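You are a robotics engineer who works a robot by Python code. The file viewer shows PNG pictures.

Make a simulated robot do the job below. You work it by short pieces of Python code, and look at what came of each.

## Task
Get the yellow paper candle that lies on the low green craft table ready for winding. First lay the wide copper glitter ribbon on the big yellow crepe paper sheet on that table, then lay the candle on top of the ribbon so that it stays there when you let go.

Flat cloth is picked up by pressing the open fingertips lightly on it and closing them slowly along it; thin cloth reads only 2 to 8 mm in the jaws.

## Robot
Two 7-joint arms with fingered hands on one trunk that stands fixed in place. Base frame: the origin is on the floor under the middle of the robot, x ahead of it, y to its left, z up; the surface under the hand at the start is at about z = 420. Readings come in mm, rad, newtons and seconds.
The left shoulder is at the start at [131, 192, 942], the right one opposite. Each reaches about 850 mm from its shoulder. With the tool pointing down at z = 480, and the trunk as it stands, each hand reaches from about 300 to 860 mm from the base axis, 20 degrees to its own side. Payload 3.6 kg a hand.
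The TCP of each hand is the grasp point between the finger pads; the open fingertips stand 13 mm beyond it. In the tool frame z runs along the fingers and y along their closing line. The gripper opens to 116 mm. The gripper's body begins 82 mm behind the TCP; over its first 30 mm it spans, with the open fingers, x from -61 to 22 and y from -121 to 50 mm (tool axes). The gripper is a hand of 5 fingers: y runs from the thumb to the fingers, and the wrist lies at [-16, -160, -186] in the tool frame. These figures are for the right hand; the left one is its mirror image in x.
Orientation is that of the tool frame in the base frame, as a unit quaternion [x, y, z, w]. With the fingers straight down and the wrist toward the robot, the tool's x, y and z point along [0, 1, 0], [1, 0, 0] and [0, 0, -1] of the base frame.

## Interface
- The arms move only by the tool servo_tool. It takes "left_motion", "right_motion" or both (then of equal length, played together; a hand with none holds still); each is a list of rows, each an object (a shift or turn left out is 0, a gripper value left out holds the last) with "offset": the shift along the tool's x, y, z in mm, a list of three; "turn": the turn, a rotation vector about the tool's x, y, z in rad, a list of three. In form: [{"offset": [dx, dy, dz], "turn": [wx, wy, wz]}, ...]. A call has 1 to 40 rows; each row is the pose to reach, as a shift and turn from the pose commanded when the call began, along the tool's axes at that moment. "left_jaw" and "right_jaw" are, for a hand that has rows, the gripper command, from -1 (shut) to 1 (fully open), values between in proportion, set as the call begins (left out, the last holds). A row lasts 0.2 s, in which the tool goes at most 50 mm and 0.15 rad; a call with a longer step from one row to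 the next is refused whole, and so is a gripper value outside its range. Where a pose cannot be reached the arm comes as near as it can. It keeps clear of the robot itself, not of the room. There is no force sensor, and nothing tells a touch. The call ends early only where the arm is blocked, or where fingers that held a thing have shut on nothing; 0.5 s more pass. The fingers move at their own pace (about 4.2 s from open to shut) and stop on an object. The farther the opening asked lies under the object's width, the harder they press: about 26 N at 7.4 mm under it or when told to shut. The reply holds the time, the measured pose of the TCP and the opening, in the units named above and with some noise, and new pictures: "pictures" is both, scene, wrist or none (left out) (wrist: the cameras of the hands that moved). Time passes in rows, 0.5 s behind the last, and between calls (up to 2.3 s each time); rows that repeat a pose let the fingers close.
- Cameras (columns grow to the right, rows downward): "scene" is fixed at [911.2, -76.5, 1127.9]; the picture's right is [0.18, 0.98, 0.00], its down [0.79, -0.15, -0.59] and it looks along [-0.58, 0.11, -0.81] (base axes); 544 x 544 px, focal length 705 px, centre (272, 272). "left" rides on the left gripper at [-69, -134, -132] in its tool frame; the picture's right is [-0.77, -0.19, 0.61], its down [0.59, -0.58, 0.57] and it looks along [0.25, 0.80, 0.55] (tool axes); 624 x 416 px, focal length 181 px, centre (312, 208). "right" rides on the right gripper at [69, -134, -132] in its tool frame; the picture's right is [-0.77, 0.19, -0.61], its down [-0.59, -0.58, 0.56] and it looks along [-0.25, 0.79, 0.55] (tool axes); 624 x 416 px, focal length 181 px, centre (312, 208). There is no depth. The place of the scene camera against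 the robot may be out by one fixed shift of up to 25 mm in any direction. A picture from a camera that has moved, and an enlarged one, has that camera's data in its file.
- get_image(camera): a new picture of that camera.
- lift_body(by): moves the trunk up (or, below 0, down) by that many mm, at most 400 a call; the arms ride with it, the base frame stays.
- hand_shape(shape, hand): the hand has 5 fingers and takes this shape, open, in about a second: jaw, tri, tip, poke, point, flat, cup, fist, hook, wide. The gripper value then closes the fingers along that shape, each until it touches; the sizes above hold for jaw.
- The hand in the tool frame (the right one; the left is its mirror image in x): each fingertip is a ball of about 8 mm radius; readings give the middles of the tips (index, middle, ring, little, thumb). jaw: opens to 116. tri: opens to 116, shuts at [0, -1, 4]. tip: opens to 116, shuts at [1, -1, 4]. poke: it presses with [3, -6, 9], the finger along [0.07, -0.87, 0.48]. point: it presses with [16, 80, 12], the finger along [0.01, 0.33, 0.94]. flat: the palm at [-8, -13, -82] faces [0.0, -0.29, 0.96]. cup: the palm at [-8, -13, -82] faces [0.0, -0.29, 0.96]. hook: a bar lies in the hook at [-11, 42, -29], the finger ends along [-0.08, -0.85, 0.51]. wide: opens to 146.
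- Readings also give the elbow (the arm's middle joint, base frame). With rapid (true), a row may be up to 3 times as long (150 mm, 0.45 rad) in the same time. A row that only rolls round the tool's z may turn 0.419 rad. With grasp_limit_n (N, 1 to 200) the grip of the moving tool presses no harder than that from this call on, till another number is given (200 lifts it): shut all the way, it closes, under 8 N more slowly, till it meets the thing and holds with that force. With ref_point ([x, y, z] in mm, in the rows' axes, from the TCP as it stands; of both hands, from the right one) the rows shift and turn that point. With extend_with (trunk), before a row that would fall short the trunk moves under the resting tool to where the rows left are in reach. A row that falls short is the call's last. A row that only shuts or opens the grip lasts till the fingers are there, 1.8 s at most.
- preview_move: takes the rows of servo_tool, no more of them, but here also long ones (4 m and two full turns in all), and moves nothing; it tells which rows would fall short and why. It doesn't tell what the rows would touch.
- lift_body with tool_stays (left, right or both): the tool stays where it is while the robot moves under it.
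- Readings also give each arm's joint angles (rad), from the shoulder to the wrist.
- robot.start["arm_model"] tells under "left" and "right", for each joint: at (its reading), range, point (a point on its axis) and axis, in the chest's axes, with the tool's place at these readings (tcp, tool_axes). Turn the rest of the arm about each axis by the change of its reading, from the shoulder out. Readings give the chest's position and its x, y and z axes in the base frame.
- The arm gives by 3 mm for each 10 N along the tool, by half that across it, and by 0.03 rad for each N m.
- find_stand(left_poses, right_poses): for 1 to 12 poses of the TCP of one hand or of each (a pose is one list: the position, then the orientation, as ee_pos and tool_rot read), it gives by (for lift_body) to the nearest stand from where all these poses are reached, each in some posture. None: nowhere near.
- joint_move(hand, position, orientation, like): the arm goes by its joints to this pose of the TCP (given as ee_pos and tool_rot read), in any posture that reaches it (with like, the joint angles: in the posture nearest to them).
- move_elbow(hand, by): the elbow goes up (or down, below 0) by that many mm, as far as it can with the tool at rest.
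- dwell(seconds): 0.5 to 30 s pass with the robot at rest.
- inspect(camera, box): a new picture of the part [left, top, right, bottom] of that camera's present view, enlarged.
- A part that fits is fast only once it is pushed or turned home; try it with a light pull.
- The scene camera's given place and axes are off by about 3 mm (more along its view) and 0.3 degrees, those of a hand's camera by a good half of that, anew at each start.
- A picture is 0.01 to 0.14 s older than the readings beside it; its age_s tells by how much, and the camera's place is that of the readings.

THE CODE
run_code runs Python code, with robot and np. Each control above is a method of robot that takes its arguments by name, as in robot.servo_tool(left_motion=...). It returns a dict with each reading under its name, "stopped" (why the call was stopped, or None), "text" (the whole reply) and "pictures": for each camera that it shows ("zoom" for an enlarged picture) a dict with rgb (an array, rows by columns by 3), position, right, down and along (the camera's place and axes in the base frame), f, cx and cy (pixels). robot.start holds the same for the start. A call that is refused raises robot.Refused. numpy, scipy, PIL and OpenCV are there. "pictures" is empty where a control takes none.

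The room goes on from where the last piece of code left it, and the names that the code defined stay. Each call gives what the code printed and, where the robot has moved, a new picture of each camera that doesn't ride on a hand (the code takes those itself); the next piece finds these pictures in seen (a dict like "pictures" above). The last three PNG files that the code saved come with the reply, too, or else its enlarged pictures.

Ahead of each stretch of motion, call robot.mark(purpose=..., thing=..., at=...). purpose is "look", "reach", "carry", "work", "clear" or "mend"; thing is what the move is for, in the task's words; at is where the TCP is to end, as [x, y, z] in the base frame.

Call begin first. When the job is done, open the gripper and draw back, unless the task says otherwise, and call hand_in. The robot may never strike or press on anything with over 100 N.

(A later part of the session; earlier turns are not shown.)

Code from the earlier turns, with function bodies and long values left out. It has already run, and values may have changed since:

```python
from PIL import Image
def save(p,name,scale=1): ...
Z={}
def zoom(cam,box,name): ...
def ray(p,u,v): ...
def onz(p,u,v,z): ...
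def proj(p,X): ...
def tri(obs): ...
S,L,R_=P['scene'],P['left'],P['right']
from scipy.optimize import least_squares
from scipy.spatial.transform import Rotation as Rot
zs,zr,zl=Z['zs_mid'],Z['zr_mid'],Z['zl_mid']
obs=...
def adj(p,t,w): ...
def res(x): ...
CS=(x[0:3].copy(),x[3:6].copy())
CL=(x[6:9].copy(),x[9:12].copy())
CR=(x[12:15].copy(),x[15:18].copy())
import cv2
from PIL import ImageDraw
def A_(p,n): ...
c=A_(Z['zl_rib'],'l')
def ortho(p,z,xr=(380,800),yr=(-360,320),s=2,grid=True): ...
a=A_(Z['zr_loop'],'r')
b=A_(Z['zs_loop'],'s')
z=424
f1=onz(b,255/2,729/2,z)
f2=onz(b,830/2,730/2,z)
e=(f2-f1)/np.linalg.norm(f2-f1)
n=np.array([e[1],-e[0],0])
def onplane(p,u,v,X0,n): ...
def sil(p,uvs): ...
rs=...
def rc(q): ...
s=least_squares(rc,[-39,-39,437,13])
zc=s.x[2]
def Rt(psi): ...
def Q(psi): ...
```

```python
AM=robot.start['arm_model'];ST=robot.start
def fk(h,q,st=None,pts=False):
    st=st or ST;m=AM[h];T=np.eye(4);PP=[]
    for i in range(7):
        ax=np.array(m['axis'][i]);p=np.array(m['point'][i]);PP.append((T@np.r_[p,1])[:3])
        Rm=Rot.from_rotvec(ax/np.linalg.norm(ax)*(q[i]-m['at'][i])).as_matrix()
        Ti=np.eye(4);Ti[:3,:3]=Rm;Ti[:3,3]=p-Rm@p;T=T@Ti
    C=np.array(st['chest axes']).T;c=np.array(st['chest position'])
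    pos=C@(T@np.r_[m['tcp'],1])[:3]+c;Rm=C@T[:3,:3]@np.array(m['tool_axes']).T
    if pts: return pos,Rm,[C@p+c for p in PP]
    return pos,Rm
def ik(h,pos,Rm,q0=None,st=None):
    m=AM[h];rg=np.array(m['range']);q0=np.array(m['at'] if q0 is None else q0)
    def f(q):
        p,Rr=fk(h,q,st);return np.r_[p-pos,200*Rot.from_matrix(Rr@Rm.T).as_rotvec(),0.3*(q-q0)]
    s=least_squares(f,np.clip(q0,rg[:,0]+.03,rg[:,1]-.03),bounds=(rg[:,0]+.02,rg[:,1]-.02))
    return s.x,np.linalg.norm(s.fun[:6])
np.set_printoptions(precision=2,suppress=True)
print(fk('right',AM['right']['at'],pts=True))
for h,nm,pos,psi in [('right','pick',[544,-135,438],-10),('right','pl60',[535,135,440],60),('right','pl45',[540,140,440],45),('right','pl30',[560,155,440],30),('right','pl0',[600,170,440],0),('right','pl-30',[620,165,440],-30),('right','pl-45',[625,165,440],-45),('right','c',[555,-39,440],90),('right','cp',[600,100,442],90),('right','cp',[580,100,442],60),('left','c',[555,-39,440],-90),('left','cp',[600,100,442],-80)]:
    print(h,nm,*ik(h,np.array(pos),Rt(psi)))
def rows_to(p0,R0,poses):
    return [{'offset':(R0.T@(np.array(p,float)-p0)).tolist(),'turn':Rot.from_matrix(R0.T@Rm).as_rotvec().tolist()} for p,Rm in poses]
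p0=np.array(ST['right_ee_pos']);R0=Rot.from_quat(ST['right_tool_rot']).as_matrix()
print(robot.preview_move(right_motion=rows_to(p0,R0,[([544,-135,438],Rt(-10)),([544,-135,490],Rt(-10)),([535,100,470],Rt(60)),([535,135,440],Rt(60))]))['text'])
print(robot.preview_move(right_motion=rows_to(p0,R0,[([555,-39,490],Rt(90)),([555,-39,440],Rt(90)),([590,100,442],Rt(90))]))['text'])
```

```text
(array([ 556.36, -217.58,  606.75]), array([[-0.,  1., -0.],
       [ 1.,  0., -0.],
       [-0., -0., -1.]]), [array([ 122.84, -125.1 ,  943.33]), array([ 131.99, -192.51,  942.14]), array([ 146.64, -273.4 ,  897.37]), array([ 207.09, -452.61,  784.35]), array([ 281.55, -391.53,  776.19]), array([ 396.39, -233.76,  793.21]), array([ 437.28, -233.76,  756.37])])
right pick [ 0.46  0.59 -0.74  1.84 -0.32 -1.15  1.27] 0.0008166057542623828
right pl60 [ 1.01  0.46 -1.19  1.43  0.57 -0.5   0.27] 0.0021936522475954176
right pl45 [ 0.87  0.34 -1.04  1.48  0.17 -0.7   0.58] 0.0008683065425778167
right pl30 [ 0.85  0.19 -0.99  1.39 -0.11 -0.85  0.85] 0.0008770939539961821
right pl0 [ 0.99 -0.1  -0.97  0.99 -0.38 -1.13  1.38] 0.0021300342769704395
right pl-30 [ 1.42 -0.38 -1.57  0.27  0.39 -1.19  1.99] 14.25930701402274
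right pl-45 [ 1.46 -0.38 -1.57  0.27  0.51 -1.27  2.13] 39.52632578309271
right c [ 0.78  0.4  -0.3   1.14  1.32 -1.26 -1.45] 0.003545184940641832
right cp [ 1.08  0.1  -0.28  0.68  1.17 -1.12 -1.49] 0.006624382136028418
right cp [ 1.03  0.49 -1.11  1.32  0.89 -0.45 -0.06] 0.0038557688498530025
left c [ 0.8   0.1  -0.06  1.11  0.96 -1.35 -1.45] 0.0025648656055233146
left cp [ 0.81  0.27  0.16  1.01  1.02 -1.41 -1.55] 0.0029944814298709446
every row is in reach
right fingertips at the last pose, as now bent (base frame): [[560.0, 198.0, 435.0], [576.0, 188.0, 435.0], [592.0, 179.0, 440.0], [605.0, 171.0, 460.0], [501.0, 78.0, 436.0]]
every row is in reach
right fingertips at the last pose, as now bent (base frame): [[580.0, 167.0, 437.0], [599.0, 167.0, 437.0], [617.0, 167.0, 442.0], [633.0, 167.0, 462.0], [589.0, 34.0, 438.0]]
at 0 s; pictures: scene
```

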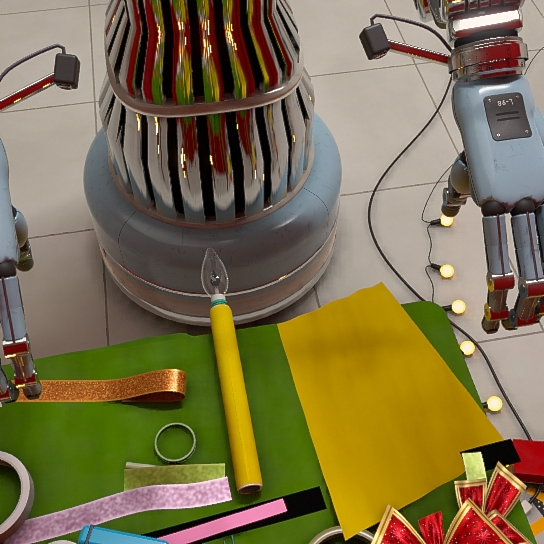

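```python
from scipy.interpolate import PchipInterpolator
from scipy.spatial.transform import Slerp
cmd={'p':np.array(ST['right_ee_pos'],float),'R':Rot.from_quat(ST['right_tool_rot']).as_matrix(),'psi':0.0}
def bez(ctrl,n):
    from math import comb
    ctrl=np.array(ctrl,float);k=len(ctrl)-1
    t=np.linspace(0,1,400)
    B=sum(comb(k,i)*((1-t)**(k-i)*t**i)[:,None]*ctrl[i] for i in range(k+1))
    d=np.r_[0,np.cumsum(np.linalg.norm(np.diff(B,axis=0)*[1,1,1,3],axis=1))]
    u=np.arange(1,n+1)/n; u=(1-np.cos(np.pi*u))/2
    return np.stack([np.interp(u*d[-1],d,B[:,j]) for j in range(4)],1)
def plan(ctrl,n): return bez([list(cmd['p'])+[cmd['psi']]]+[list(c) for c in ctrl],n)
def show(r):
    print('t',r['time_s'],'stopped',r['stopped'],'pos',r['right_ee_pos'],'rot',r['right_tool_rot'],'w',r['right_width'])
    print(' tips',r['right_fingertips'],'q',r['right_joint angles'],'elbow',r['right_elbow'],'left',r['left_ee_pos'],'chest',r['chest position'])
def go(W,jaw=None,preview=False,**kw):
    global last
    rows=rows_to(cmd['p'],cmd['R'],[(w[:3],Rt(w[3])) for w in W])
    if preview: print(robot.preview_move(right_motion=rows)['text']);return
    if jaw is not None: kw['right_jaw']=jaw
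    r=robot.servo_tool(right_motion=rows,**kw);last=r
    cmd.update(p=np.array(W[-1][:3],float),R=Rt(W[-1][3]),psi=float(W[-1][3]))
    show(r)
    if r['stopped']: print(r['text'])
    return r
def jw(w): return w/58-1
def tips(r):
    return np.array(r['right_ee_pos'])+np.array(r['right_fingertips'])@Rot.from_quat(r['right_tool_rot']).as_matrix().T
robot.mark(purpose='reach',thing='wide copper glitter ribbon',at=[542.3,-140,440])
r=go(plan([[542.3,-140,560,-10.5],[542.3,-140,472,-10.5]],9),jaw=jw(56),pictures='both')
print(r['text']);print(tips(r))
save(r['pictures']['right'],'r1.png',2)
zoom('right',[200,160,400,320],'zr1')
zoom('scene',[60,300,220,460],'zs1')
```

```text
t 2.2 stopped None pos [541.5, -140.0, 472.8] rot [0.767, 0.641, -0.003, 0.0] w 56.4
 tips [[9.4, 35.6, 5.1], [-10.0, 36.1, 3.7], [-27.9, 37.1, -0.1], [-44.0, 39.8, -16.6], [-0.3, -37.0, 5.6]] q [0.48, 0.653, -0.74, 1.962, -0.253, -1.258, 1.26] elbow [204.4, -356.7, 682.8] left [567.4, 192.3, 609.2] chest [104.5, -0.5, 950.2]
time_s: 2.2
left_ee_pos: [567.4, 192.3, 609.2]
left_tool_rot: [0.707, 0.707, 0.0, -0.001]
left_width: 115.8
left_shape: jaw
left_fingertips: [[-9.1, 66.4, 5.2], [9.7, 65.2, 4.9], [27.6, 66.0, -0.3], [43.7, 65.1, -19.9], [0.4, -67.0, 3.9]]
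left_joint angles: [0.375, 0.361, -0.023, 2.246, 0.134, -1.405, 0.319]
left_elbow: [169.4, 292.2, 647.2]
right_ee_pos: [541.5, -140.0, 472.8]
right_tool_rot: [0.767, 0.641, -0.003, 0.0]
right_width: 56.4
right_shape: jaw
right_fingertips: [[9.4, 35.6, 5.1], [-10.0, 36.1, 3.7], [-27.9, 37.1, -0.1], [-44.0, 39.8, -16.6], [-0.3, -37.0, 5.6]]
right_joint angles: [0.48, 0.653, -0.74, 1.962, -0.253, -1.258, 1.26]
right_elbow: [204.4, -356.7, 682.8]
right joints allow a turn about the tool's z of: [2.094, -2.618]
trunk travel left (down, up): [-143.0, 620.0]
chest position: [104.5, -0.5, 950.2]
chest axes: [[0.9368, 0.0, -0.3499], [0.0, 1.0, 0.0], [0.3499, 0.0, 0.9368]]
[[ 578.18 -137.09  467.52]
 [ 575.23 -156.27  469.01]
 [ 573.06 -174.04  472.89]
 [ 572.93 -190.3   489.45]
 [ 505.01 -133.75  467.34]]
zr1 (416, 624, 3) {'position': array([422.9, -47.7, 605.5]), 'right': array([ 0.05, -0.79,  0.61]), 'down': array([-0.68, -0.48, -0.56]), 'along': array([ 0.74, -0.38, -0.56]), 'f': 471.2, 'cx': 343.2, 'cy': 124.8, 'age_s': 0.113}
zs1 (544, 544, 3) {'position': array([ 911.2,  -76.5, 1127.9]), 'right': array([0.18, 0.98, 0.  ]), 'down': array([ 0.79, -0.15, -0.59]), 'along': array([-0.58,  0.11, -0.81]), 'f': 2397.2, 'cx': 720.8, 'cy': -95.2, 'age_s': 0.094}
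at 2 s; pictures: scene, r1.png, zr1.png, zs1.png
```

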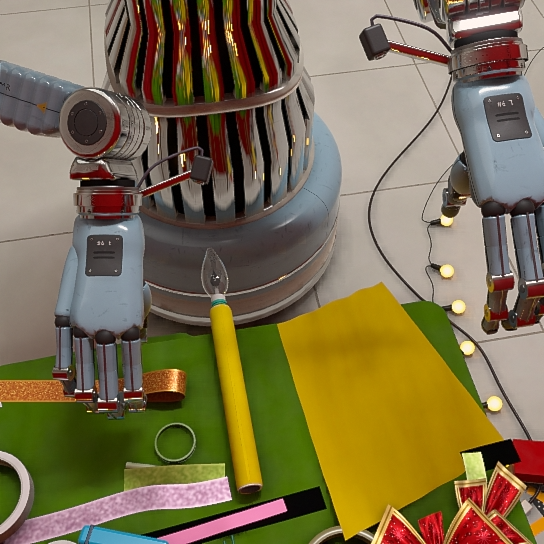

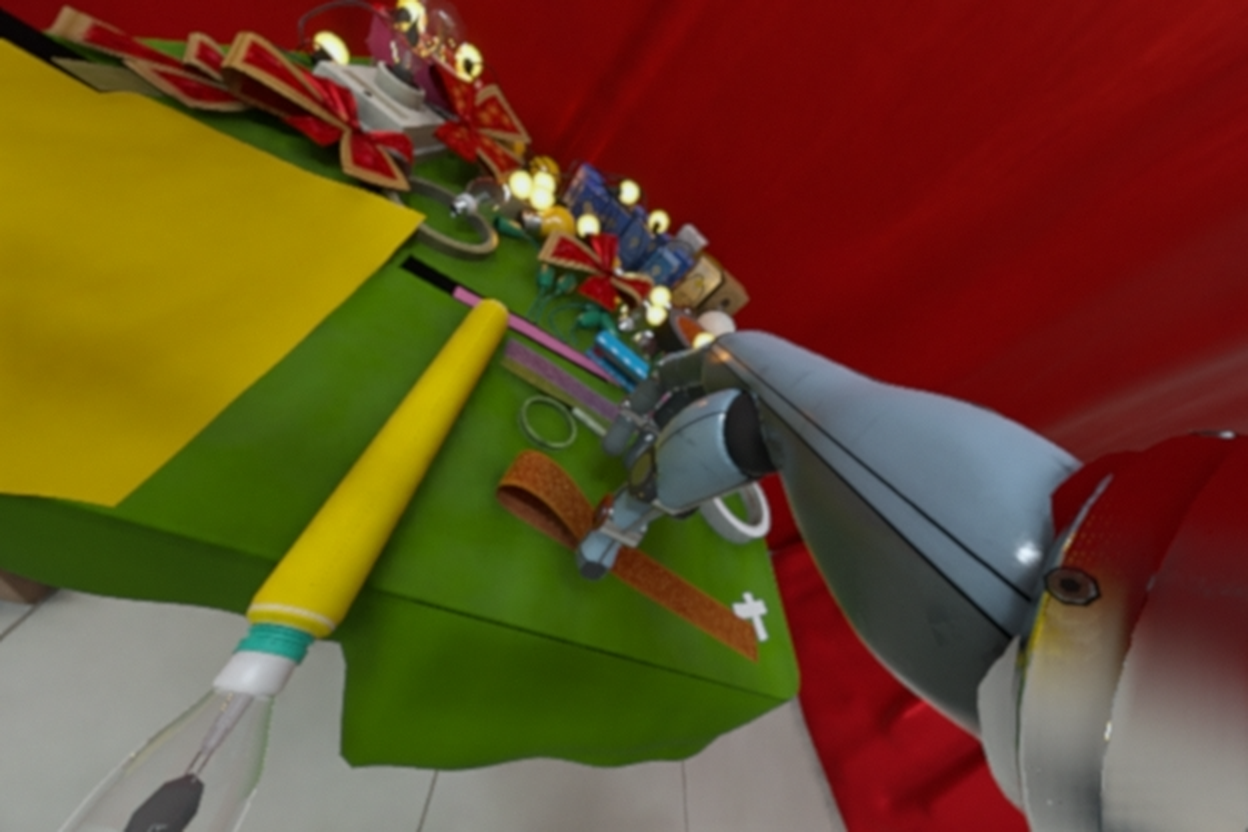

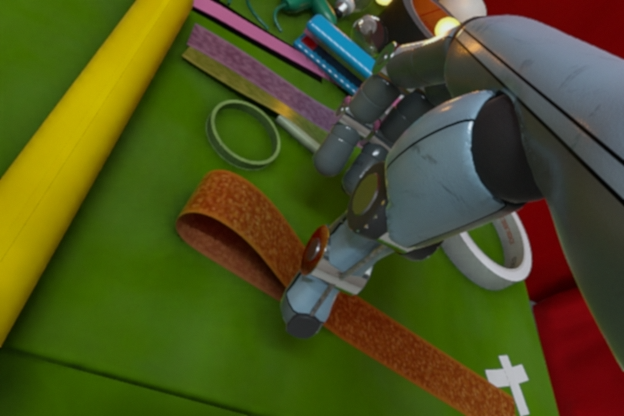

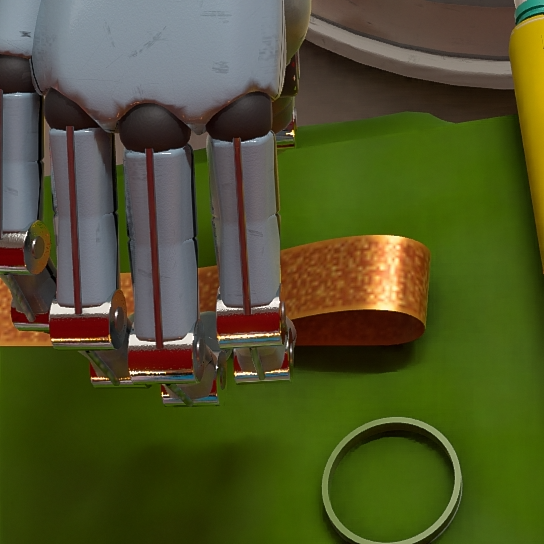

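```python
R1=r['pictures']['right'];z1=Z['zr1']
print('ring',tri([(z1,243.5,133),(A_(zs,'s'),134.5,334),(A_(zr,'r'),303,335),(A_(zl,'l'),475,203)]))
print('B',tri([(R1,113/2,506/2),(A_(zs,'s'),345,90),(A_(Z['zl_sheet'],'l'),1015/2,455/2)]))
print('bn',tri([(R1,400/2,266/2),(A_(zs,'s'),431,425),(A_(zl,'l'),126,298)]))
print('end',tri([(R1,757/2,661/2),(A_(Z['zr_rib'],'r'),471,384)]))
for z in (420,422,424,426): print(z,onz(z1,230,272,z),onz(z1,279,299,z),onz(z1,400,379,z),onz(R1,757/2,661/2,z),'edge',onz(z1,120,381,z),onz(A_(zs,'s'),300,96,z))
def overlay(p,pts,name,s=2,rad=3):
    im=Image.fromarray(np.asarray(p['rgb']).astype(np.uint8));im=im.resize((im.width*s,im.height*s),Image.LANCZOS);d=ImageDraw.Draw(im)
    for X in pts:
        u,v=proj(p,X)*s;d.ellipse([u-rad,v-rad,u+rad,v+rad],outline='cyan')
    im.save(name)
T=tips(r)
overlay(z1,list(T)+list(T-[0,0,32]),'ov.png')
zoom('left',[500,60,624,200],'zl1')
```

```text
ring (array([ 609.36, -107.71,  427.17]), [2.9, 0.6, 1.3, 1.8])
B (array([483.68,  23.73, 423.57]), [2.3, 0.2, 2.4])
bn (array([680.61,  29.75, 423.7 ]), [1.6, 0.4, 1.4])
end (array([ 501.07, -308.42,  418.76]), [0.5, 0.5])
420 [ 531.12 -120.15  420.  ] [ 527.73 -146.76  420.  ] [ 511.76 -221.31  420.  ] [ 500.03 -306.7   420.  ] edge [478.54 -91.01 420.  ] [480.62  -1.68 420.  ]
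422 [ 529.95 -119.37  422.  ] [ 526.6  -145.69  422.  ] [ 510.8  -219.44  422.  ] [ 499.2 -303.9  422. ] edge [477.94 -90.54 422.  ] [481.85  -1.85 422.  ]
424 [ 528.78 -118.59  424.  ] [ 525.47 -144.62  424.  ] [ 509.85 -217.57  424.  ] [ 498.36 -301.11  424.  ] edge [477.34 -90.08 424.  ] [483.08  -2.02 424.  ]
426 [ 527.62 -117.81  426.  ] [ 524.34 -143.55  426.  ] [ 508.89 -215.7   426.  ] [ 497.53 -298.32  426.  ] edge [476.74 -89.61 426.  ] [484.31  -2.2  426.  ]
zl1 (416, 624, 3) {'position': array([432.4, 122.8, 740.3]), 'right': array([-0.19, -0.77, -0.61]), 'down': array([-0.58,  0.59, -0.57]), 'along': array([ 0.79,  0.25, -0.56]), 'f': 538.5, 'cx': -303.1, 'cy': 439.8, 'age_s': 0.116}
at 2 s; pictures: ov.png, zl1.png
```

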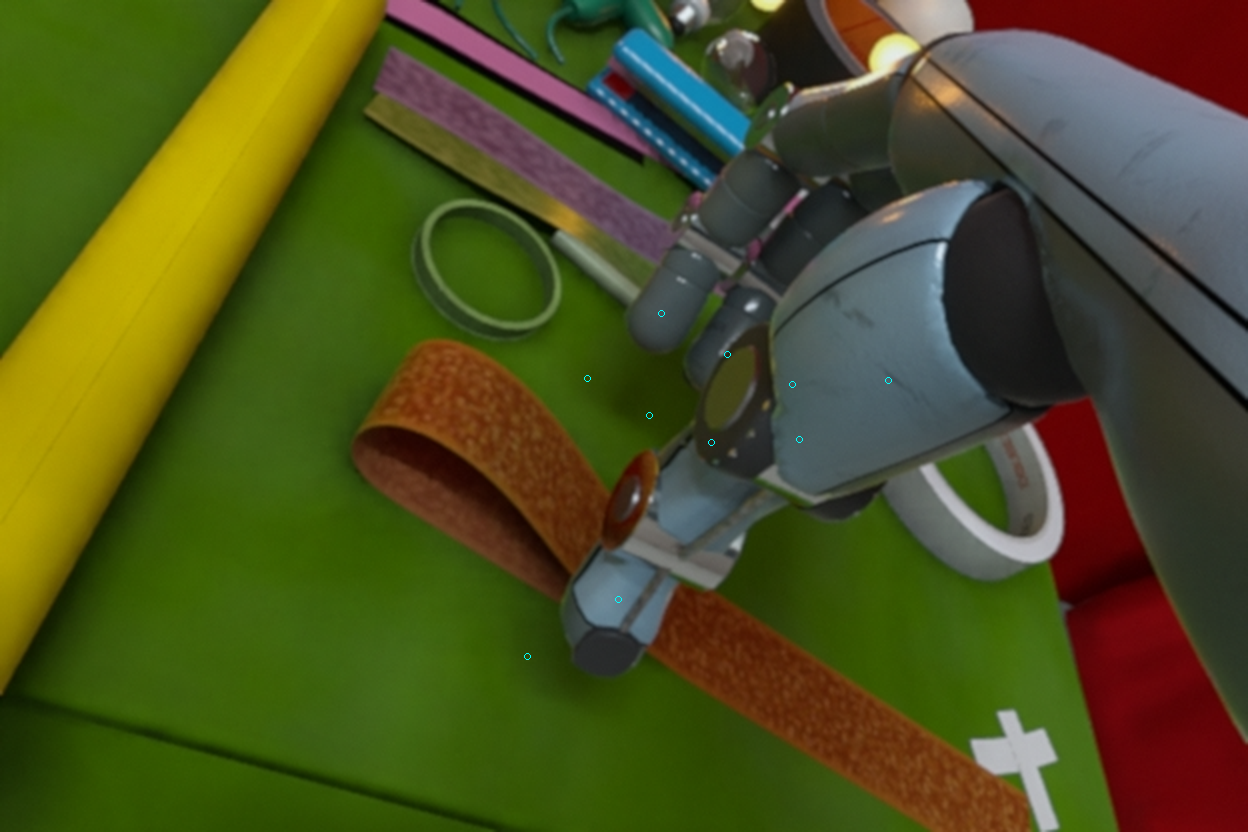

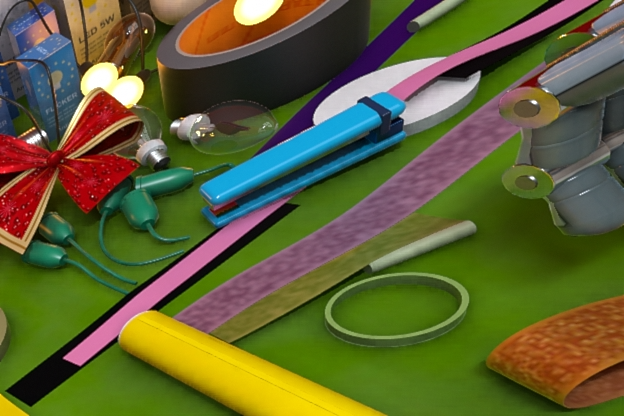

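```python
def adj2(p,n,c):
    t,w=c[n]
    if n!='s':
        M=np.array([p['right'],p['down'],p['along']]).T;t=M@t;w=M@w
    return adj(p,t,w)
obs2={k:list(v) for k,v in obs.items()}
obs2['ring'].append(('r',z1,244.5,133));obs2['B']=[('s',zs,345,90),('l',Z['zl_sheet'],507.5,227.5),('r',R1,56.5,253)]
obs2['bn'].append(('r',R1,200,133));obs2['ol'].append(('r',z1,181,56));obs2['pg1'].append(('r',z1,187,44));obs2['pg2'].append(('r',z1,195.5,23))
obs2['rend']=[('r',R1,378.5,330.5),('r',Z['zr_rib'],471,384)]
obs2['x1']=[('r',z1,485,370),('r',Z['zr_rib'],468,294)]
obs2['x2']=[('r',z1,529,380),('r',Z['zr_rib'],531,315)]
flat=['bn','bf','pn','pf','B','rend','x1','x2']
keys=list(obs2)
def res2(x):
    c={'s':(x[0:3],x[3:6]),'l':(x[6:9],x[9:12]),'r':(x[12:15],x[15:18])}
    out=[x[0:3]/15,x[3:6]/0.004,x[6:9]/1.7,x[9:12]/0.0025,x[12:15]/1.7,x[15:18]/0.0025]
    for i,k in enumerate(keys):
        X=x[19+3*i:22+3*i]
        if k in flat: out.append([(X[2]-x[18]-0.7)/1.0])
        for n,p,u,v in obs2[k]:
            out.append((proj(adj2(p,n,c),X)-[u,v])/1.3)
    return np.concatenate(out)
x0=np.concatenate([np.zeros(18),[421]]+[tri([x[1:] for x in obs2[k]])[0] for k in keys])
sol=least_squares(res2,x0,x_scale='jac');x=sol.x
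print(sol.cost,x[:3],x[3:6]*1000,x[6:9],x[9:12]*1000,x[12:15],x[15:18]*1000,'table',x[18])
for i,k in enumerate(keys): print(k,x[19+3*i:22+3*i])
CAL={'s':(x[0:3],x[3:6]),'l':(x[6:9],x[9:12]),'r':(x[12:15],x[15:18])}
def A_(p,n): return adj2(p,n,CAL)
zt=x[18]+.5
print(onz(A_(Z['zr_loop'],'r'),731/2,728/2,zt),onz(A_(Z['zs_loop'],'s'),255/2,729/2,zt),onz(A_(z1,'r'),279,299,zt))
```

```text
13.760508659411856 [ 7.61 15.4  -0.99] [ 0.16 -1.44  0.84] [-1.18  3.09 -0.87] [-2.13 -1.02  1.49] [ 0.69 -1.28  0.96] [-2.75 -1.26 -2.39] table 419.3220941572448
bn [683.04  31.36 420.18]
bf [706.62  33.18 419.61]
pn [688.24  -7.08 420.08]
pf [701.94  -5.55 420.11]
A [743.02  42.64 433.96]
ring [ 610.92 -107.86  424.26]
ol [643.12 -59.81 422.23]
pg1 [656.64 -59.65 420.61]
pg2 [680.52 -58.13 419.44]
B [484.59  25.52 419.96]
C [447.83 161.69 421.19]
rend [ 501.08 -308.13  420.  ]
x1 [ 535.72 -290.91  420.08]
x2 [ 540.89 -333.42  420.16]
[ 527.4  -157.43  419.82] [ 552.22 -161.3   419.82] [ 528.97 -147.49  419.82]
at 2 s; pictures: none, as the robot has not moved
```

```python
robot.mark(purpose='reach',thing='wide copper glitter ribbon',at=[543.8,-140,436.5])
r=go(plan([[543.8,-140,436.5,-10.5]],4),jaw=jw(44))
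W=np.array([[543.8,-140,436.5,-10.5]])
r=go(W,jaw=jw(14),grasp_limit_n=8,pictures='wrist')
print(tips(r))
zoom('right',[240,180,360,290],'zr2')
zoom('scene',[60,300,220,460],'zs2')
zoom('left',[544,110,624,210],'zl2')
```

```text
t 3.5 stopped None pos [543.2, -140.3, 436.5] rot [0.767, 0.641, -0.002, -0.001] w 42.8
 tips [[8.6, 29.9, 3.9], [-10.6, 29.3, 5.1], [-27.7, 30.5, -0.1], [-44.1, 33.3, -17.4], [0.2, -30.3, 3.8]] q [0.463, 0.613, -0.756, 1.84, -0.312, -1.157, 1.299] elbow [198.9, -344.6, 675.7] left [567.5, 192.4, 609.2] chest [104.5, -0.5, 950.2]
t 4.6 stopped None pos [543.2, -140.5, 436.7] rot [0.767, 0.641, -0.002, -0.001] w 11.1
 tips [[9.4, 11.4, 3.5], [-10.1, 12.8, 4.1], [-27.3, 9.4, -0.1], [-45.2, 12.0, -16.6], [-0.4, -9.3, 1.8]] q [0.463, 0.613, -0.756, 1.841, -0.311, -1.157, 1.299] elbow [198.9, -344.6, 675.7] left [567.5, 192.4, 609.1] chest [104.5, -0.5, 950.2]
[[ 556.07 -133.28  433.14]
 [ 553.99 -152.72  432.57]
 [ 547.6  -169.04  436.81]
 [ 547.06 -187.1   453.33]
 [ 533.97 -139.24  434.94]]
zr2 (416, 624, 3) {'position': array([424.7, -47.6, 570.5]), 'right': array([ 0.05, -0.79,  0.61]), 'down': array([-0.68, -0.48, -0.56]), 'along': array([ 0.73, -0.39, -0.56]), 'f': 685.4, 'cx': 357.4, 'cy': 105.9, 'age_s': 0.115}
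zs2 (544, 544, 3) {'position': array([ 911.2,  -76.5, 1127.9]), 'right': array([0.18, 0.98, 0.  ]), 'down': array([ 0.79, -0.15, -0.59]), 'along': array([-0.58,  0.11, -0.81]), 'f': 2397.2, 'cx': 720.8, 'cy': -95.2, 'age_s': 0.096}
zl2 (416, 624, 3) {'position': array([432.5, 122.9, 740.2]), 'right': array([-0.19, -0.77, -0.61]), 'down': array([-0.58,  0.59, -0.57]), 'along': array([ 0.79,  0.25, -0.56]), 'f': 753.9, 'cx': -673.9, 'cy': 407.7, 'age_s': 0.118}
at 5 s; pictures: scene, zr2.png, zs2.png, zl2.png
```

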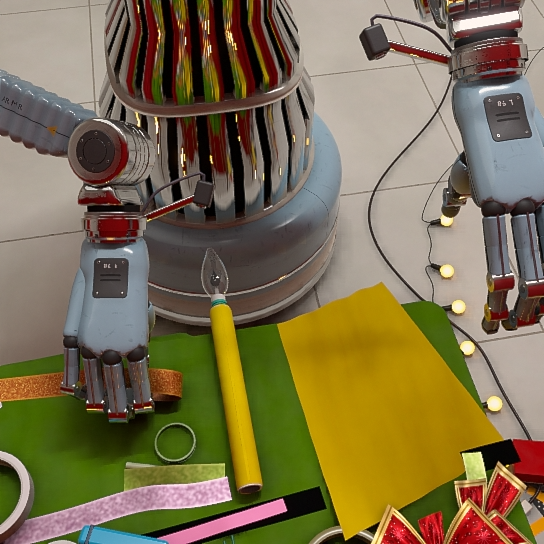

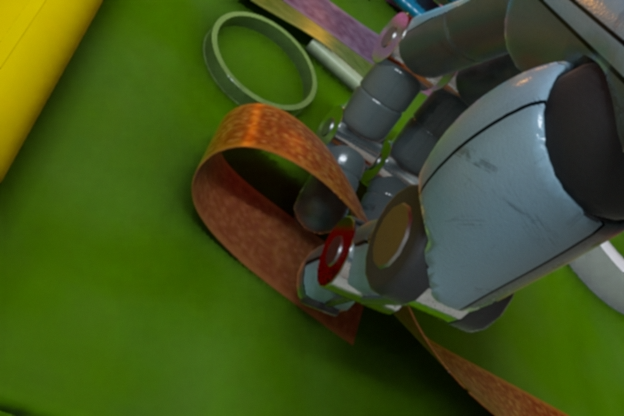

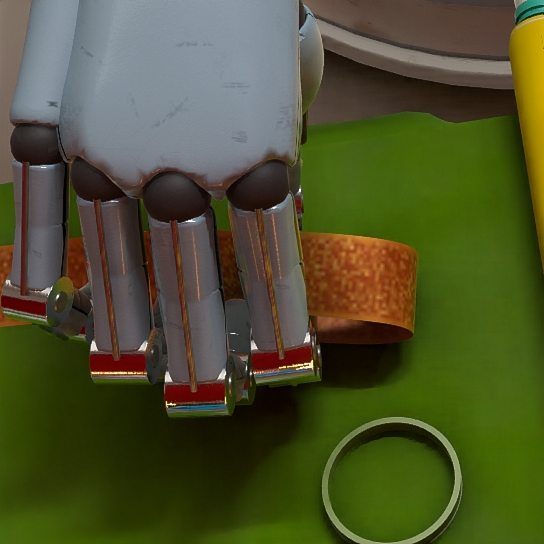

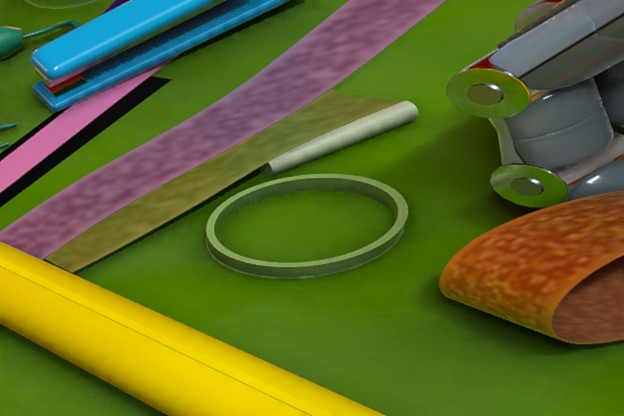

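```python
zoom('right',[275,195,355,275],'zr3');save(Z['zr3'],'zr3.png',2)
p=robot.get_image(camera='right')['pictures']['right'];save(p,'r3.png',2)
zoom('scene',[0,300,200,460],'zs3');save(Z['zs3'],'zs3.png',2)
```

```text
zr3 (416, 624, 3) {'position': array([424.7, -47.6, 570.5]), 'right': array([ 0.05, -0.79,  0.61]), 'down': array([-0.68, -0.48, -0.56]), 'along': array([ 0.73, -0.39, -0.56]), 'f': 942.4, 'cx': 296.4, 'cy': 67.6, 'age_s': 0.115}
zs3 (544, 544, 3) {'position': array([ 911.2,  -76.5, 1127.9]), 'right': array([0.18, 0.98, 0.  ]), 'down': array([ 0.79, -0.15, -0.59]), 'along': array([-0.58,  0.11, -0.81]), 'f': 1917.8, 'cx': 739.8, 'cy': -21.8, 'age_s': 0.096}
at 5 s; pictures: zr3.png, r3.png, zs3.png
```

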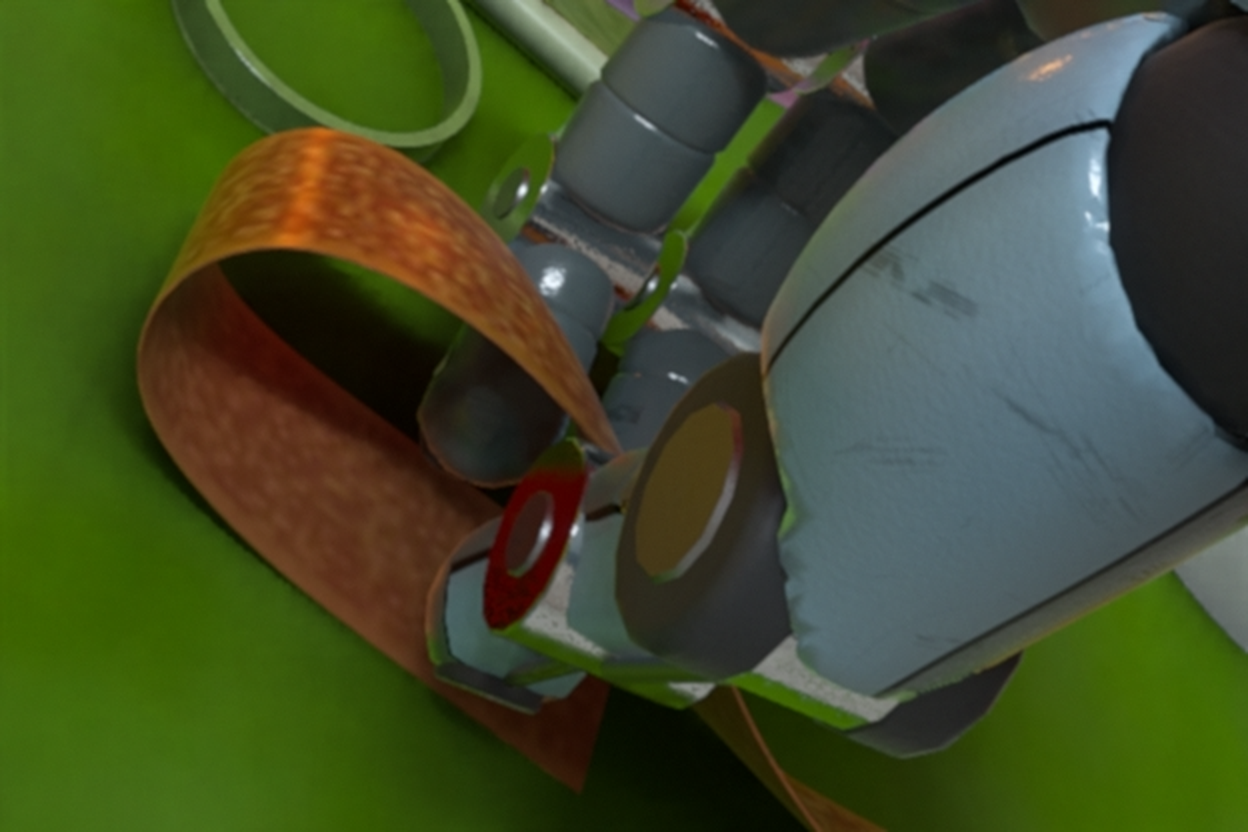

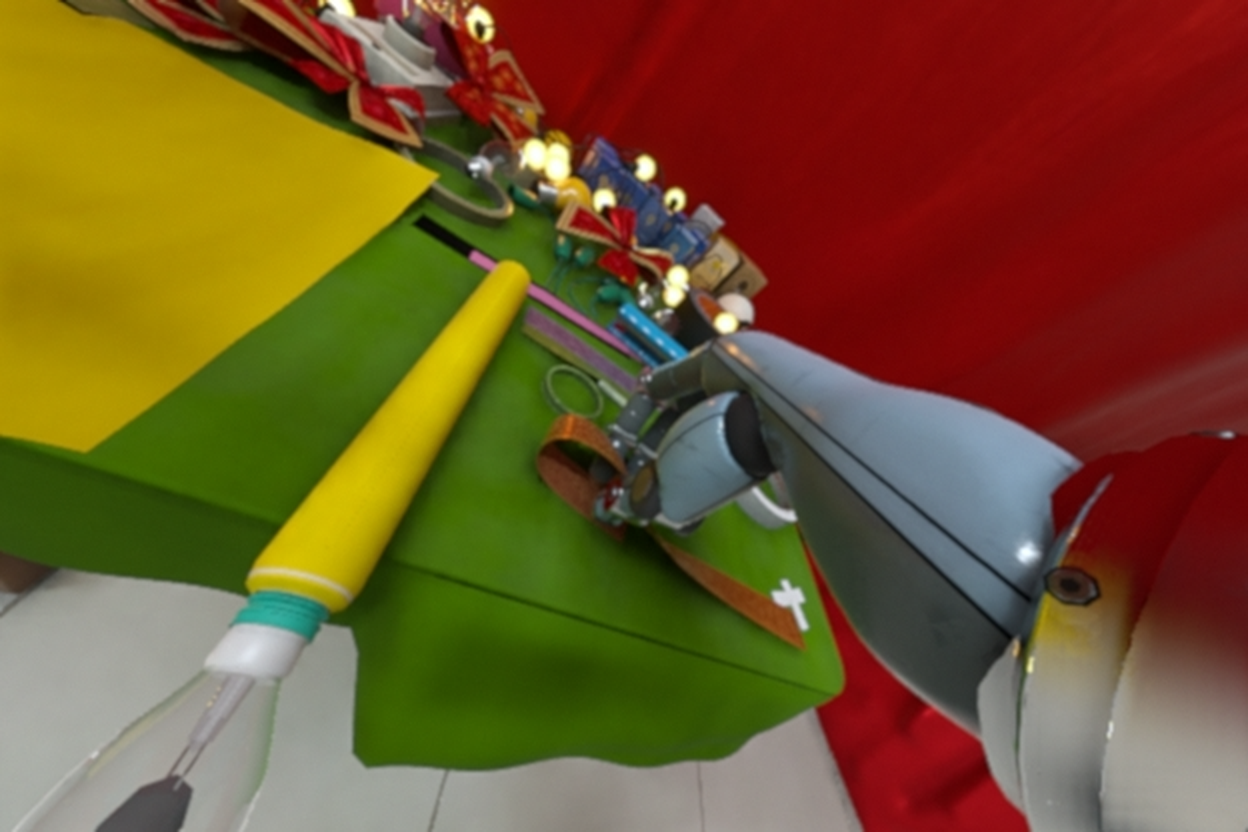

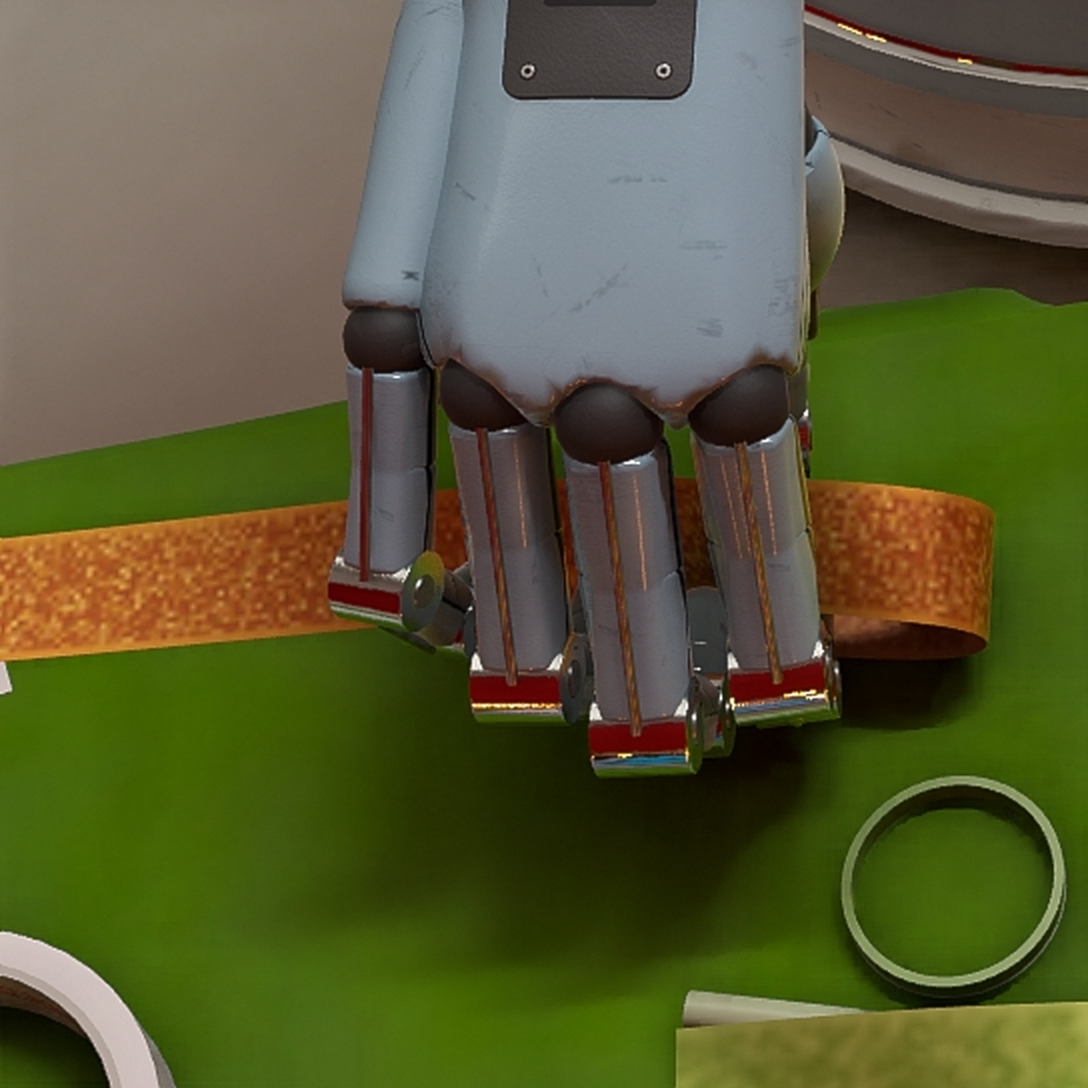

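```python
robot.mark(purpose='carry',thing='wide copper glitter ribbon',at=[542.5,-147,500])
r=go(plan([[543.8,-140,470,-10.5],[542.5,-147,500,-10.5]],8),jaw=-1,pictures='wrist')
save(r['pictures']['right'],'r4.png',2)
zoom('right',[240,180,420,340],'zr4');save(Z['zr4'],'zr4.png',2)
zoom('scene',[0,280,200,460],'zs4');save(Z['zs4'],'zs4.png',2)
```

```text
t 6.8 stopped None pos [541.4, -147.4, 500.7] rot [0.767, 0.641, -0.003, 0.0] w 13.1
 tips [[8.5, 9.2, 4.2], [-10.4, 11.3, 3.8], [-26.7, 6.4, 0.1], [-44.1, 10.2, -15.7], [-0.4, -7.2, 2.2]] q [0.482, 0.691, -0.707, 2.056, -0.202, -1.323, 1.223] elbow [205.9, -363.7, 687.5] left [567.5, 192.4, 609.2] chest [104.7, -0.5, 950.0]
zr4 (416, 624, 3) {'position': array([423. , -52.9, 633.7]), 'right': array([ 0.05, -0.79,  0.61]), 'down': array([-0.68, -0.48, -0.56]), 'along': array([ 0.74, -0.39, -0.56]), 'f': 471.2, 'cx': 265.2, 'cy': 72.8, 'age_s': 0.105}
zs4 (544, 544, 3) {'position': array([ 911.2,  -76.5, 1127.9]), 'right': array([0.18, 0.98, 0.  ]), 'down': array([ 0.79, -0.15, -0.59]), 'along': array([-0.58,  0.11, -0.81]), 'f': 1917.8, 'cx': 739.8, 'cy': 5.4, 'age_s': 0.119}
at 8 s; pictures: scene, r4.png, zr4.png, zs4.png
```

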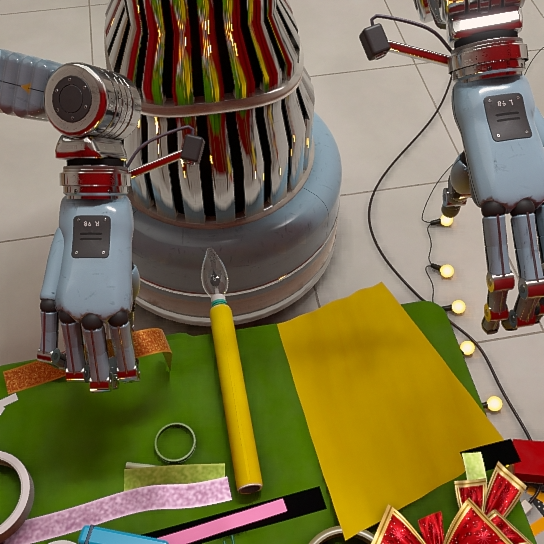

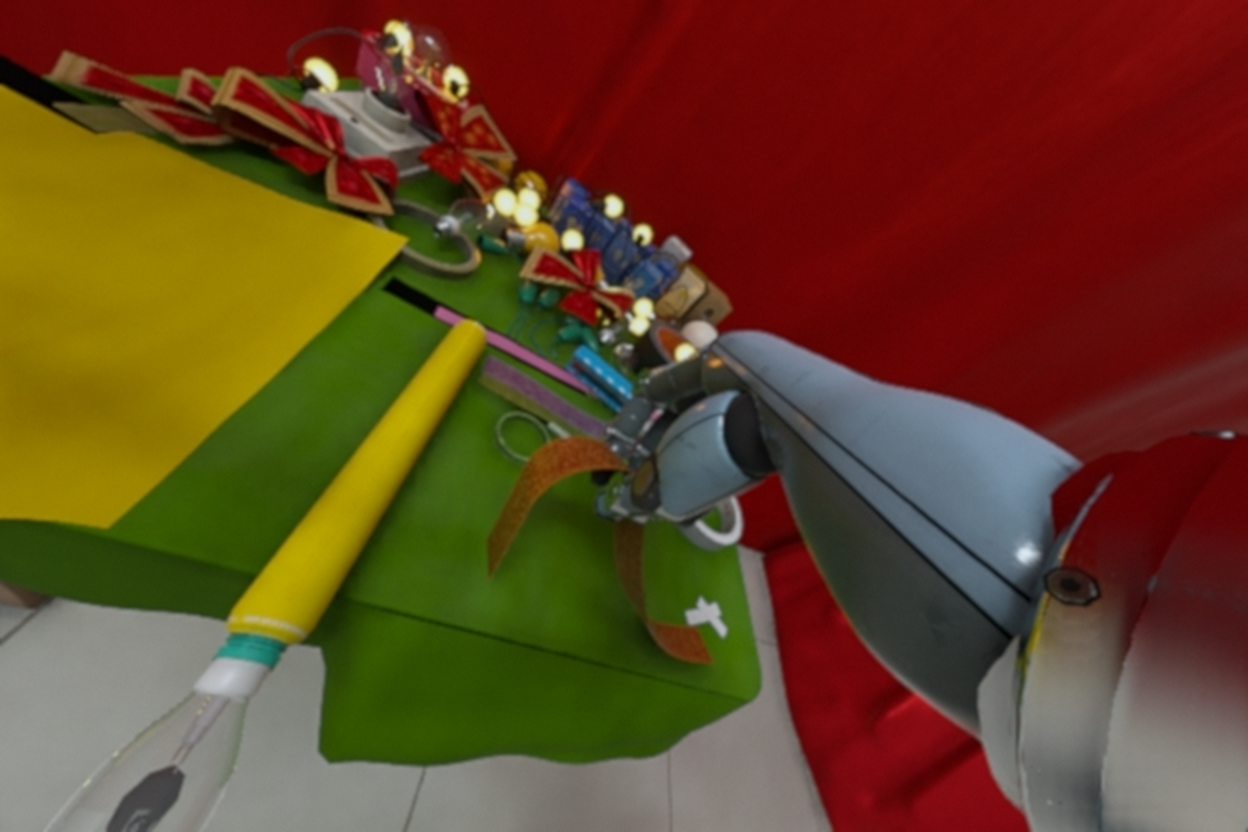

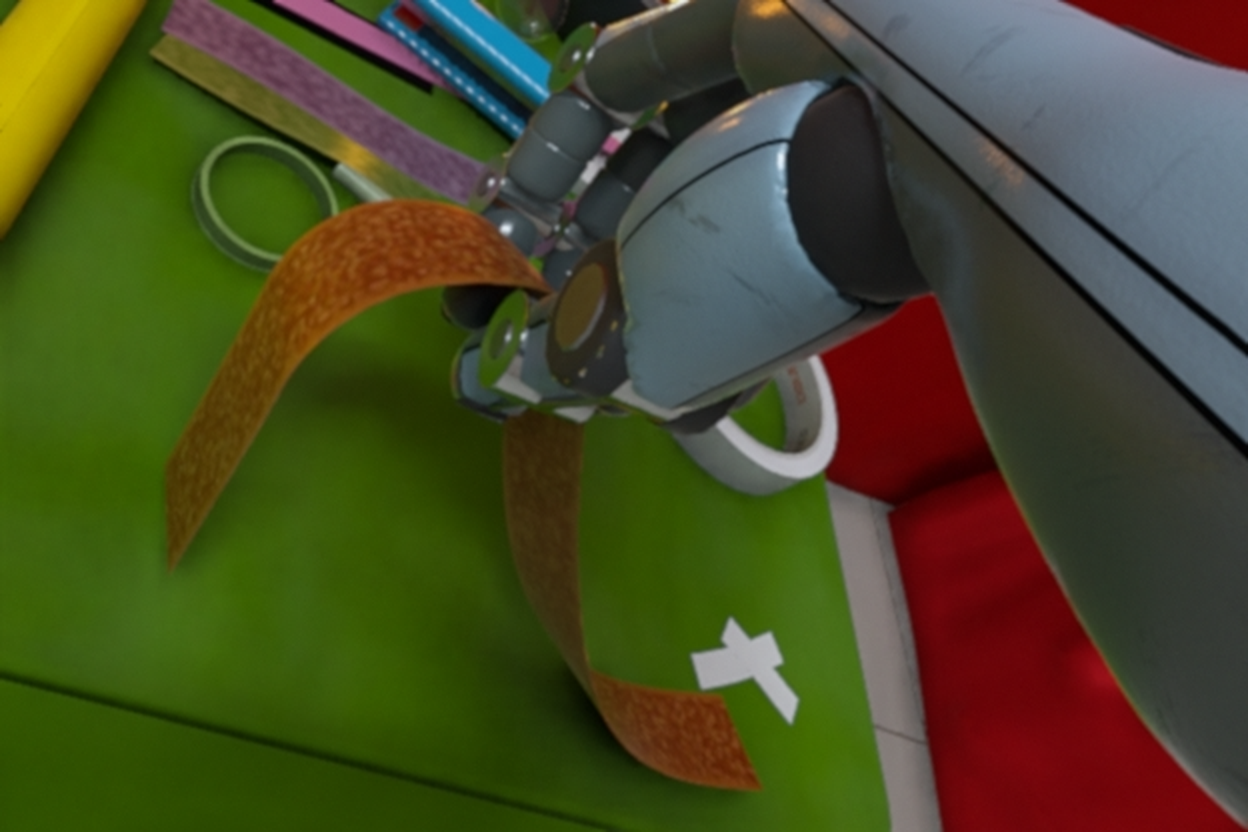

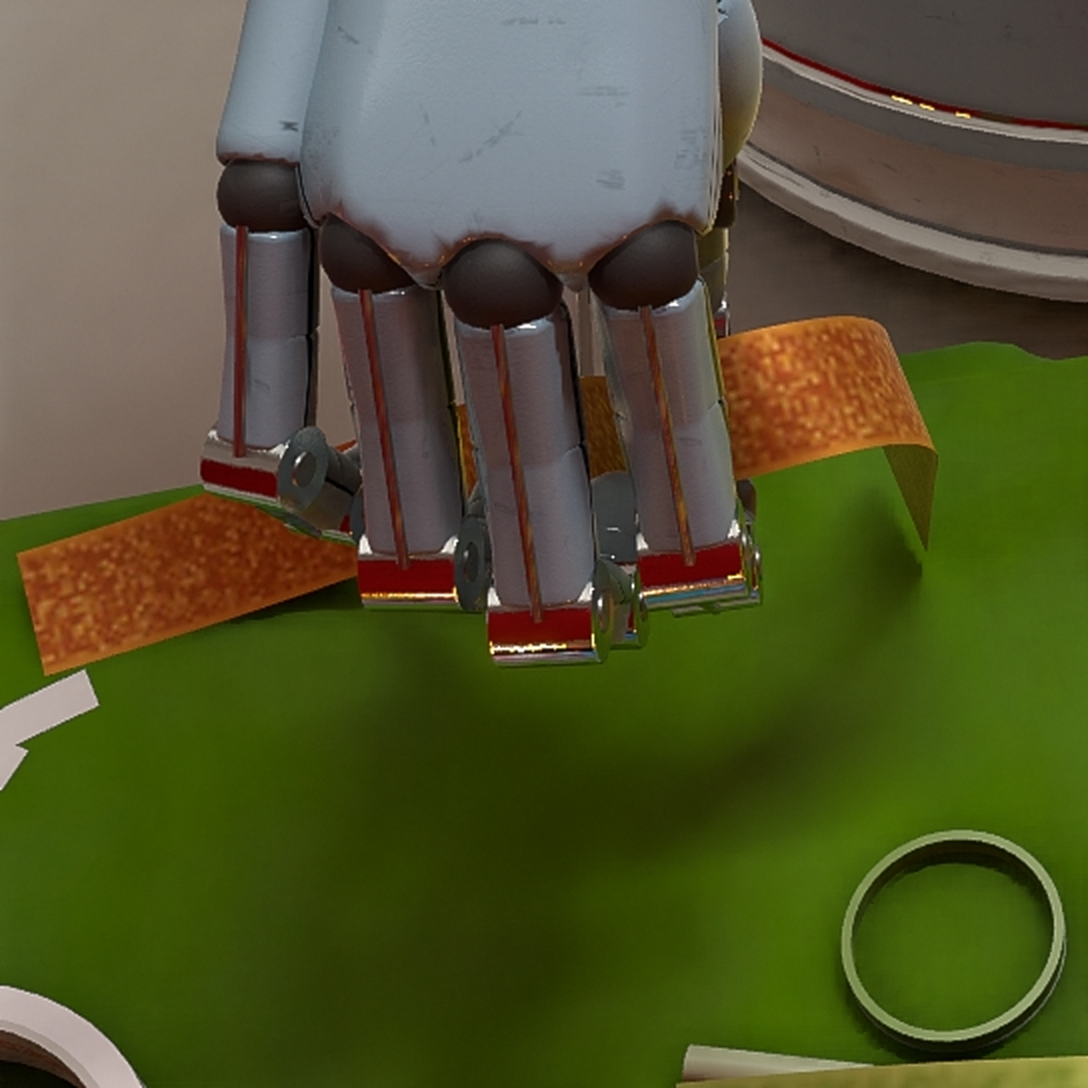

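```python
a=A_(Z['zr4'],'r');b=A_(Z['zs4'],'s')
print('tail end',onz(a,761/2,790/2,420.5),onz(a,722/2,697/2,420.5),onz(b,18/2,553/2,420.5),onz(b,45/2,675/2,420.5))
print('short end',tri([(a,167/2,465/2),(b,927/2,551/2)]),tri([(a,170/2,573/2),(b,884/2,446/2)]))
Wc=plan([[543,-143,625,-10.5],[570,-110,630,10],[668,75,600,64]],18)
print(Wc)
go(Wc,preview=True)
go(np.array([[600,-50,610,30],[668,75,600,64],[620,100,550,64],[543,138,438,64],[543,138,480,64],[555,-39,480,90],[555,-39,436,90],[570,40,480,95],[590,118,470,100],[590,118,437,100]]),preview=True)
print(ik('right',np.array([590,118,437]),Rt(100)),ik('right',np.array([590,118,437]),Rt(95)))
```

```text
tail end [ 501.06 -297.54  420.5 ] [ 522.22 -284.77  420.5 ] [ 491.52 -290.07  420.5 ] [ 520.96 -283.53  420.5 ]
short end (array([ 527.54, -104.76,  425.3 ]), [0.1, 0.1]) (array([ 504.07, -111.27,  430.3 ]), [0.5, 0.5])
[[ 542.52 -146.89  503.12  -10.5 ]
 [ 542.65 -146.48  512.39  -10.43]
 [ 543.14 -145.44  527.46  -10.11]
 [ 544.58 -142.97  547.6    -9.13]
 [ 548.15 -137.26  570.85   -6.72]
 [ 555.4  -125.7   592.27   -1.94]
 [ 566.18 -108.06  606.22    4.93]
 [ 578.75  -86.86  612.97   12.7 ]
 [ 591.97  -63.97  615.18   20.66]
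 [ 605.23  -40.54  614.8    28.48]
 [ 618.07  -17.47  612.99   35.92]
 [ 630.09    4.43  610.5    42.8 ]
 [ 640.93   24.4   607.8    48.93]
 [ 650.28   41.76  605.24   54.17]
 [ 657.86   55.92  603.05   58.39]
 [ 663.44   66.4   601.39   61.48]
 [ 666.85   72.83  600.35   63.37]
 [ 668.     75.    600.     64.  ]]
every row is in reach
right fingertips at the last pose, as now bent (base frame): [[664.0, 88.0, 596.0], [681.0, 81.0, 596.0], [695.0, 70.0, 600.0], [711.0, 66.0, 616.0], [664.0, 70.0, 598.0]]
every row is in reach
right fingertips at the last pose, as now bent (base frame): [[580.0, 127.0, 433.0], [597.0, 132.0, 433.0], [615.0, 131.0, 437.0], [631.0, 137.0, 453.0], [591.0, 112.0, 435.0]]
(array([ 1.34,  0.03, -0.53,  0.19,  1.56, -1.1 , -1.84]), np.float64(2.278175087676331)) (array([ 1.16,  0.03, -0.2 ,  0.52,  1.13, -1.15, -1.62]), np.float64(0.010196160955421463))
at 8 s; pictures: scene
```

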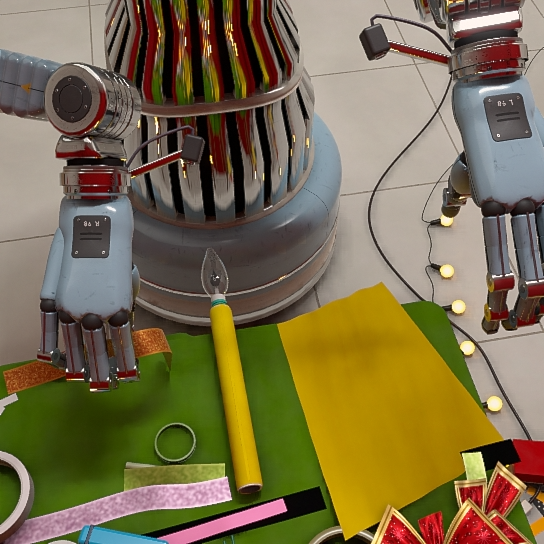

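```python
for uv in [(490,610),(530,640),(450,810),(660,510)]: print(onz(L,uv[0]/2,uv[1]/2,0))
C={'right':cmd,'left':{'p':np.array(ST['left_ee_pos'],float),'R':Rot.from_quat(ST['left_tool_rot']).as_matrix(),'psi':0.0}}
def plan2(h,ctrl,n): return bez([list(C[h]['p'])+[C[h]['psi']]]+[list(c) for c in ctrl],n)
def go2(left=None,right=None,preview=False,**kw):
    global last
    mv={h:W for h,W in (('left',left),('right',right)) if W is not None}
    args={h+'_motion':rows_to(C[h]['p'],C[h]['R'],[(w[:3],Rt(w[3])) for w in W]) for h,W in mv.items()}
    if preview: print(robot.preview_move(**args)['text']);return
    r=robot.servo_tool(**args,**kw);last=r
    print('t',r['time_s'],'stopped',r['stopped'],'chest',r['chest position'])
    for h,W in mv.items():
        C[h].update(p=np.array(W[-1][:3],float),R=Rt(W[-1][3]),psi=float(W[-1][3]))
        Rm=Rot.from_quat(r[h+'_tool_rot']).as_matrix()
        print(h,r[h+'_ee_pos'],'psi',round(np.degrees(np.arctan2(Rm[1,1],Rm[0,1])),1),'z',Rm[:,2],'w',r[h+'_width'],'tips',r[h+'_fingertips'],'q',r[h+'_joint angles'],'elbow',r[h+'_elbow'])
    if r['stopped']: print(r['text'])
    return r
Wr=plan2('right',[[540,-160,645,-10.5],[565,-115,650,10],[662,80,612,64]],20)
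Wl=plan2('left',[[567,270,610,-40],[560,280,590,-90]],20)
print(Wr[::2]);print(ik('left',Wl[-1][:3],Rt(-90)), fk('left',ik('left',Wl[-1][:3],Rt(-90))[0],pts=True)[2])
go2(left=Wl,right=Wr,preview=True)
```

```text
[1079.79 1113.77    0.  ]
[912.91 926.3    0.  ]
[ 647.05 1182.82    0.  ]
[1039.41  436.56    0.  ]
[[ 542.46 -147.23  502.66  -10.5 ]
 [ 542.35 -148.64  523.53  -10.3 ]
 [ 543.88 -148.09  562.92   -8.61]
 [ 553.37 -132.77  608.6    -1.35]
 [ 574.03  -94.21  629.74   12.37]
 [ 597.64  -48.26  631.55   26.93]
 [ 620.27   -3.48  626.69   40.3 ]
 [ 639.59   35.05  620.42   51.4 ]
 [ 653.65   63.23  615.23   59.34]
 [ 661.06   78.1   612.37   63.47]]
(array([ 0.82,  0.61,  0.39,  1.18,  1.23, -1.97, -1.58]), np.float64(0.002283354645397787)) [array([122.89, 124.1 , 943.35]), array([138.81, 190.22, 943.89]), array([182.24, 235.29, 874.4 ]), array([307.27, 343.91, 729.08]), array([395.75, 382.67, 726.16]), array([576.21, 440.13, 776.36]), array([576.16, 399.3 , 739.6 ])]
every row is in reach
left fingertips at the last pose, as now bent (base frame): [[550.0, 214.0, 584.0], [569.0, 214.0, 584.0], [587.0, 214.0, 589.0], [603.0, 214.0, 609.0], [559.0, 347.0, 585.0]]
right fingertips at the last pose, as now bent (base frame): [[658.0, 92.0, 608.0], [675.0, 86.0, 608.0], [689.0, 75.0, 612.0], [705.0, 71.0, 628.0], [658.0, 75.0, 610.0]]
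at 8 s; pictures: scene
```

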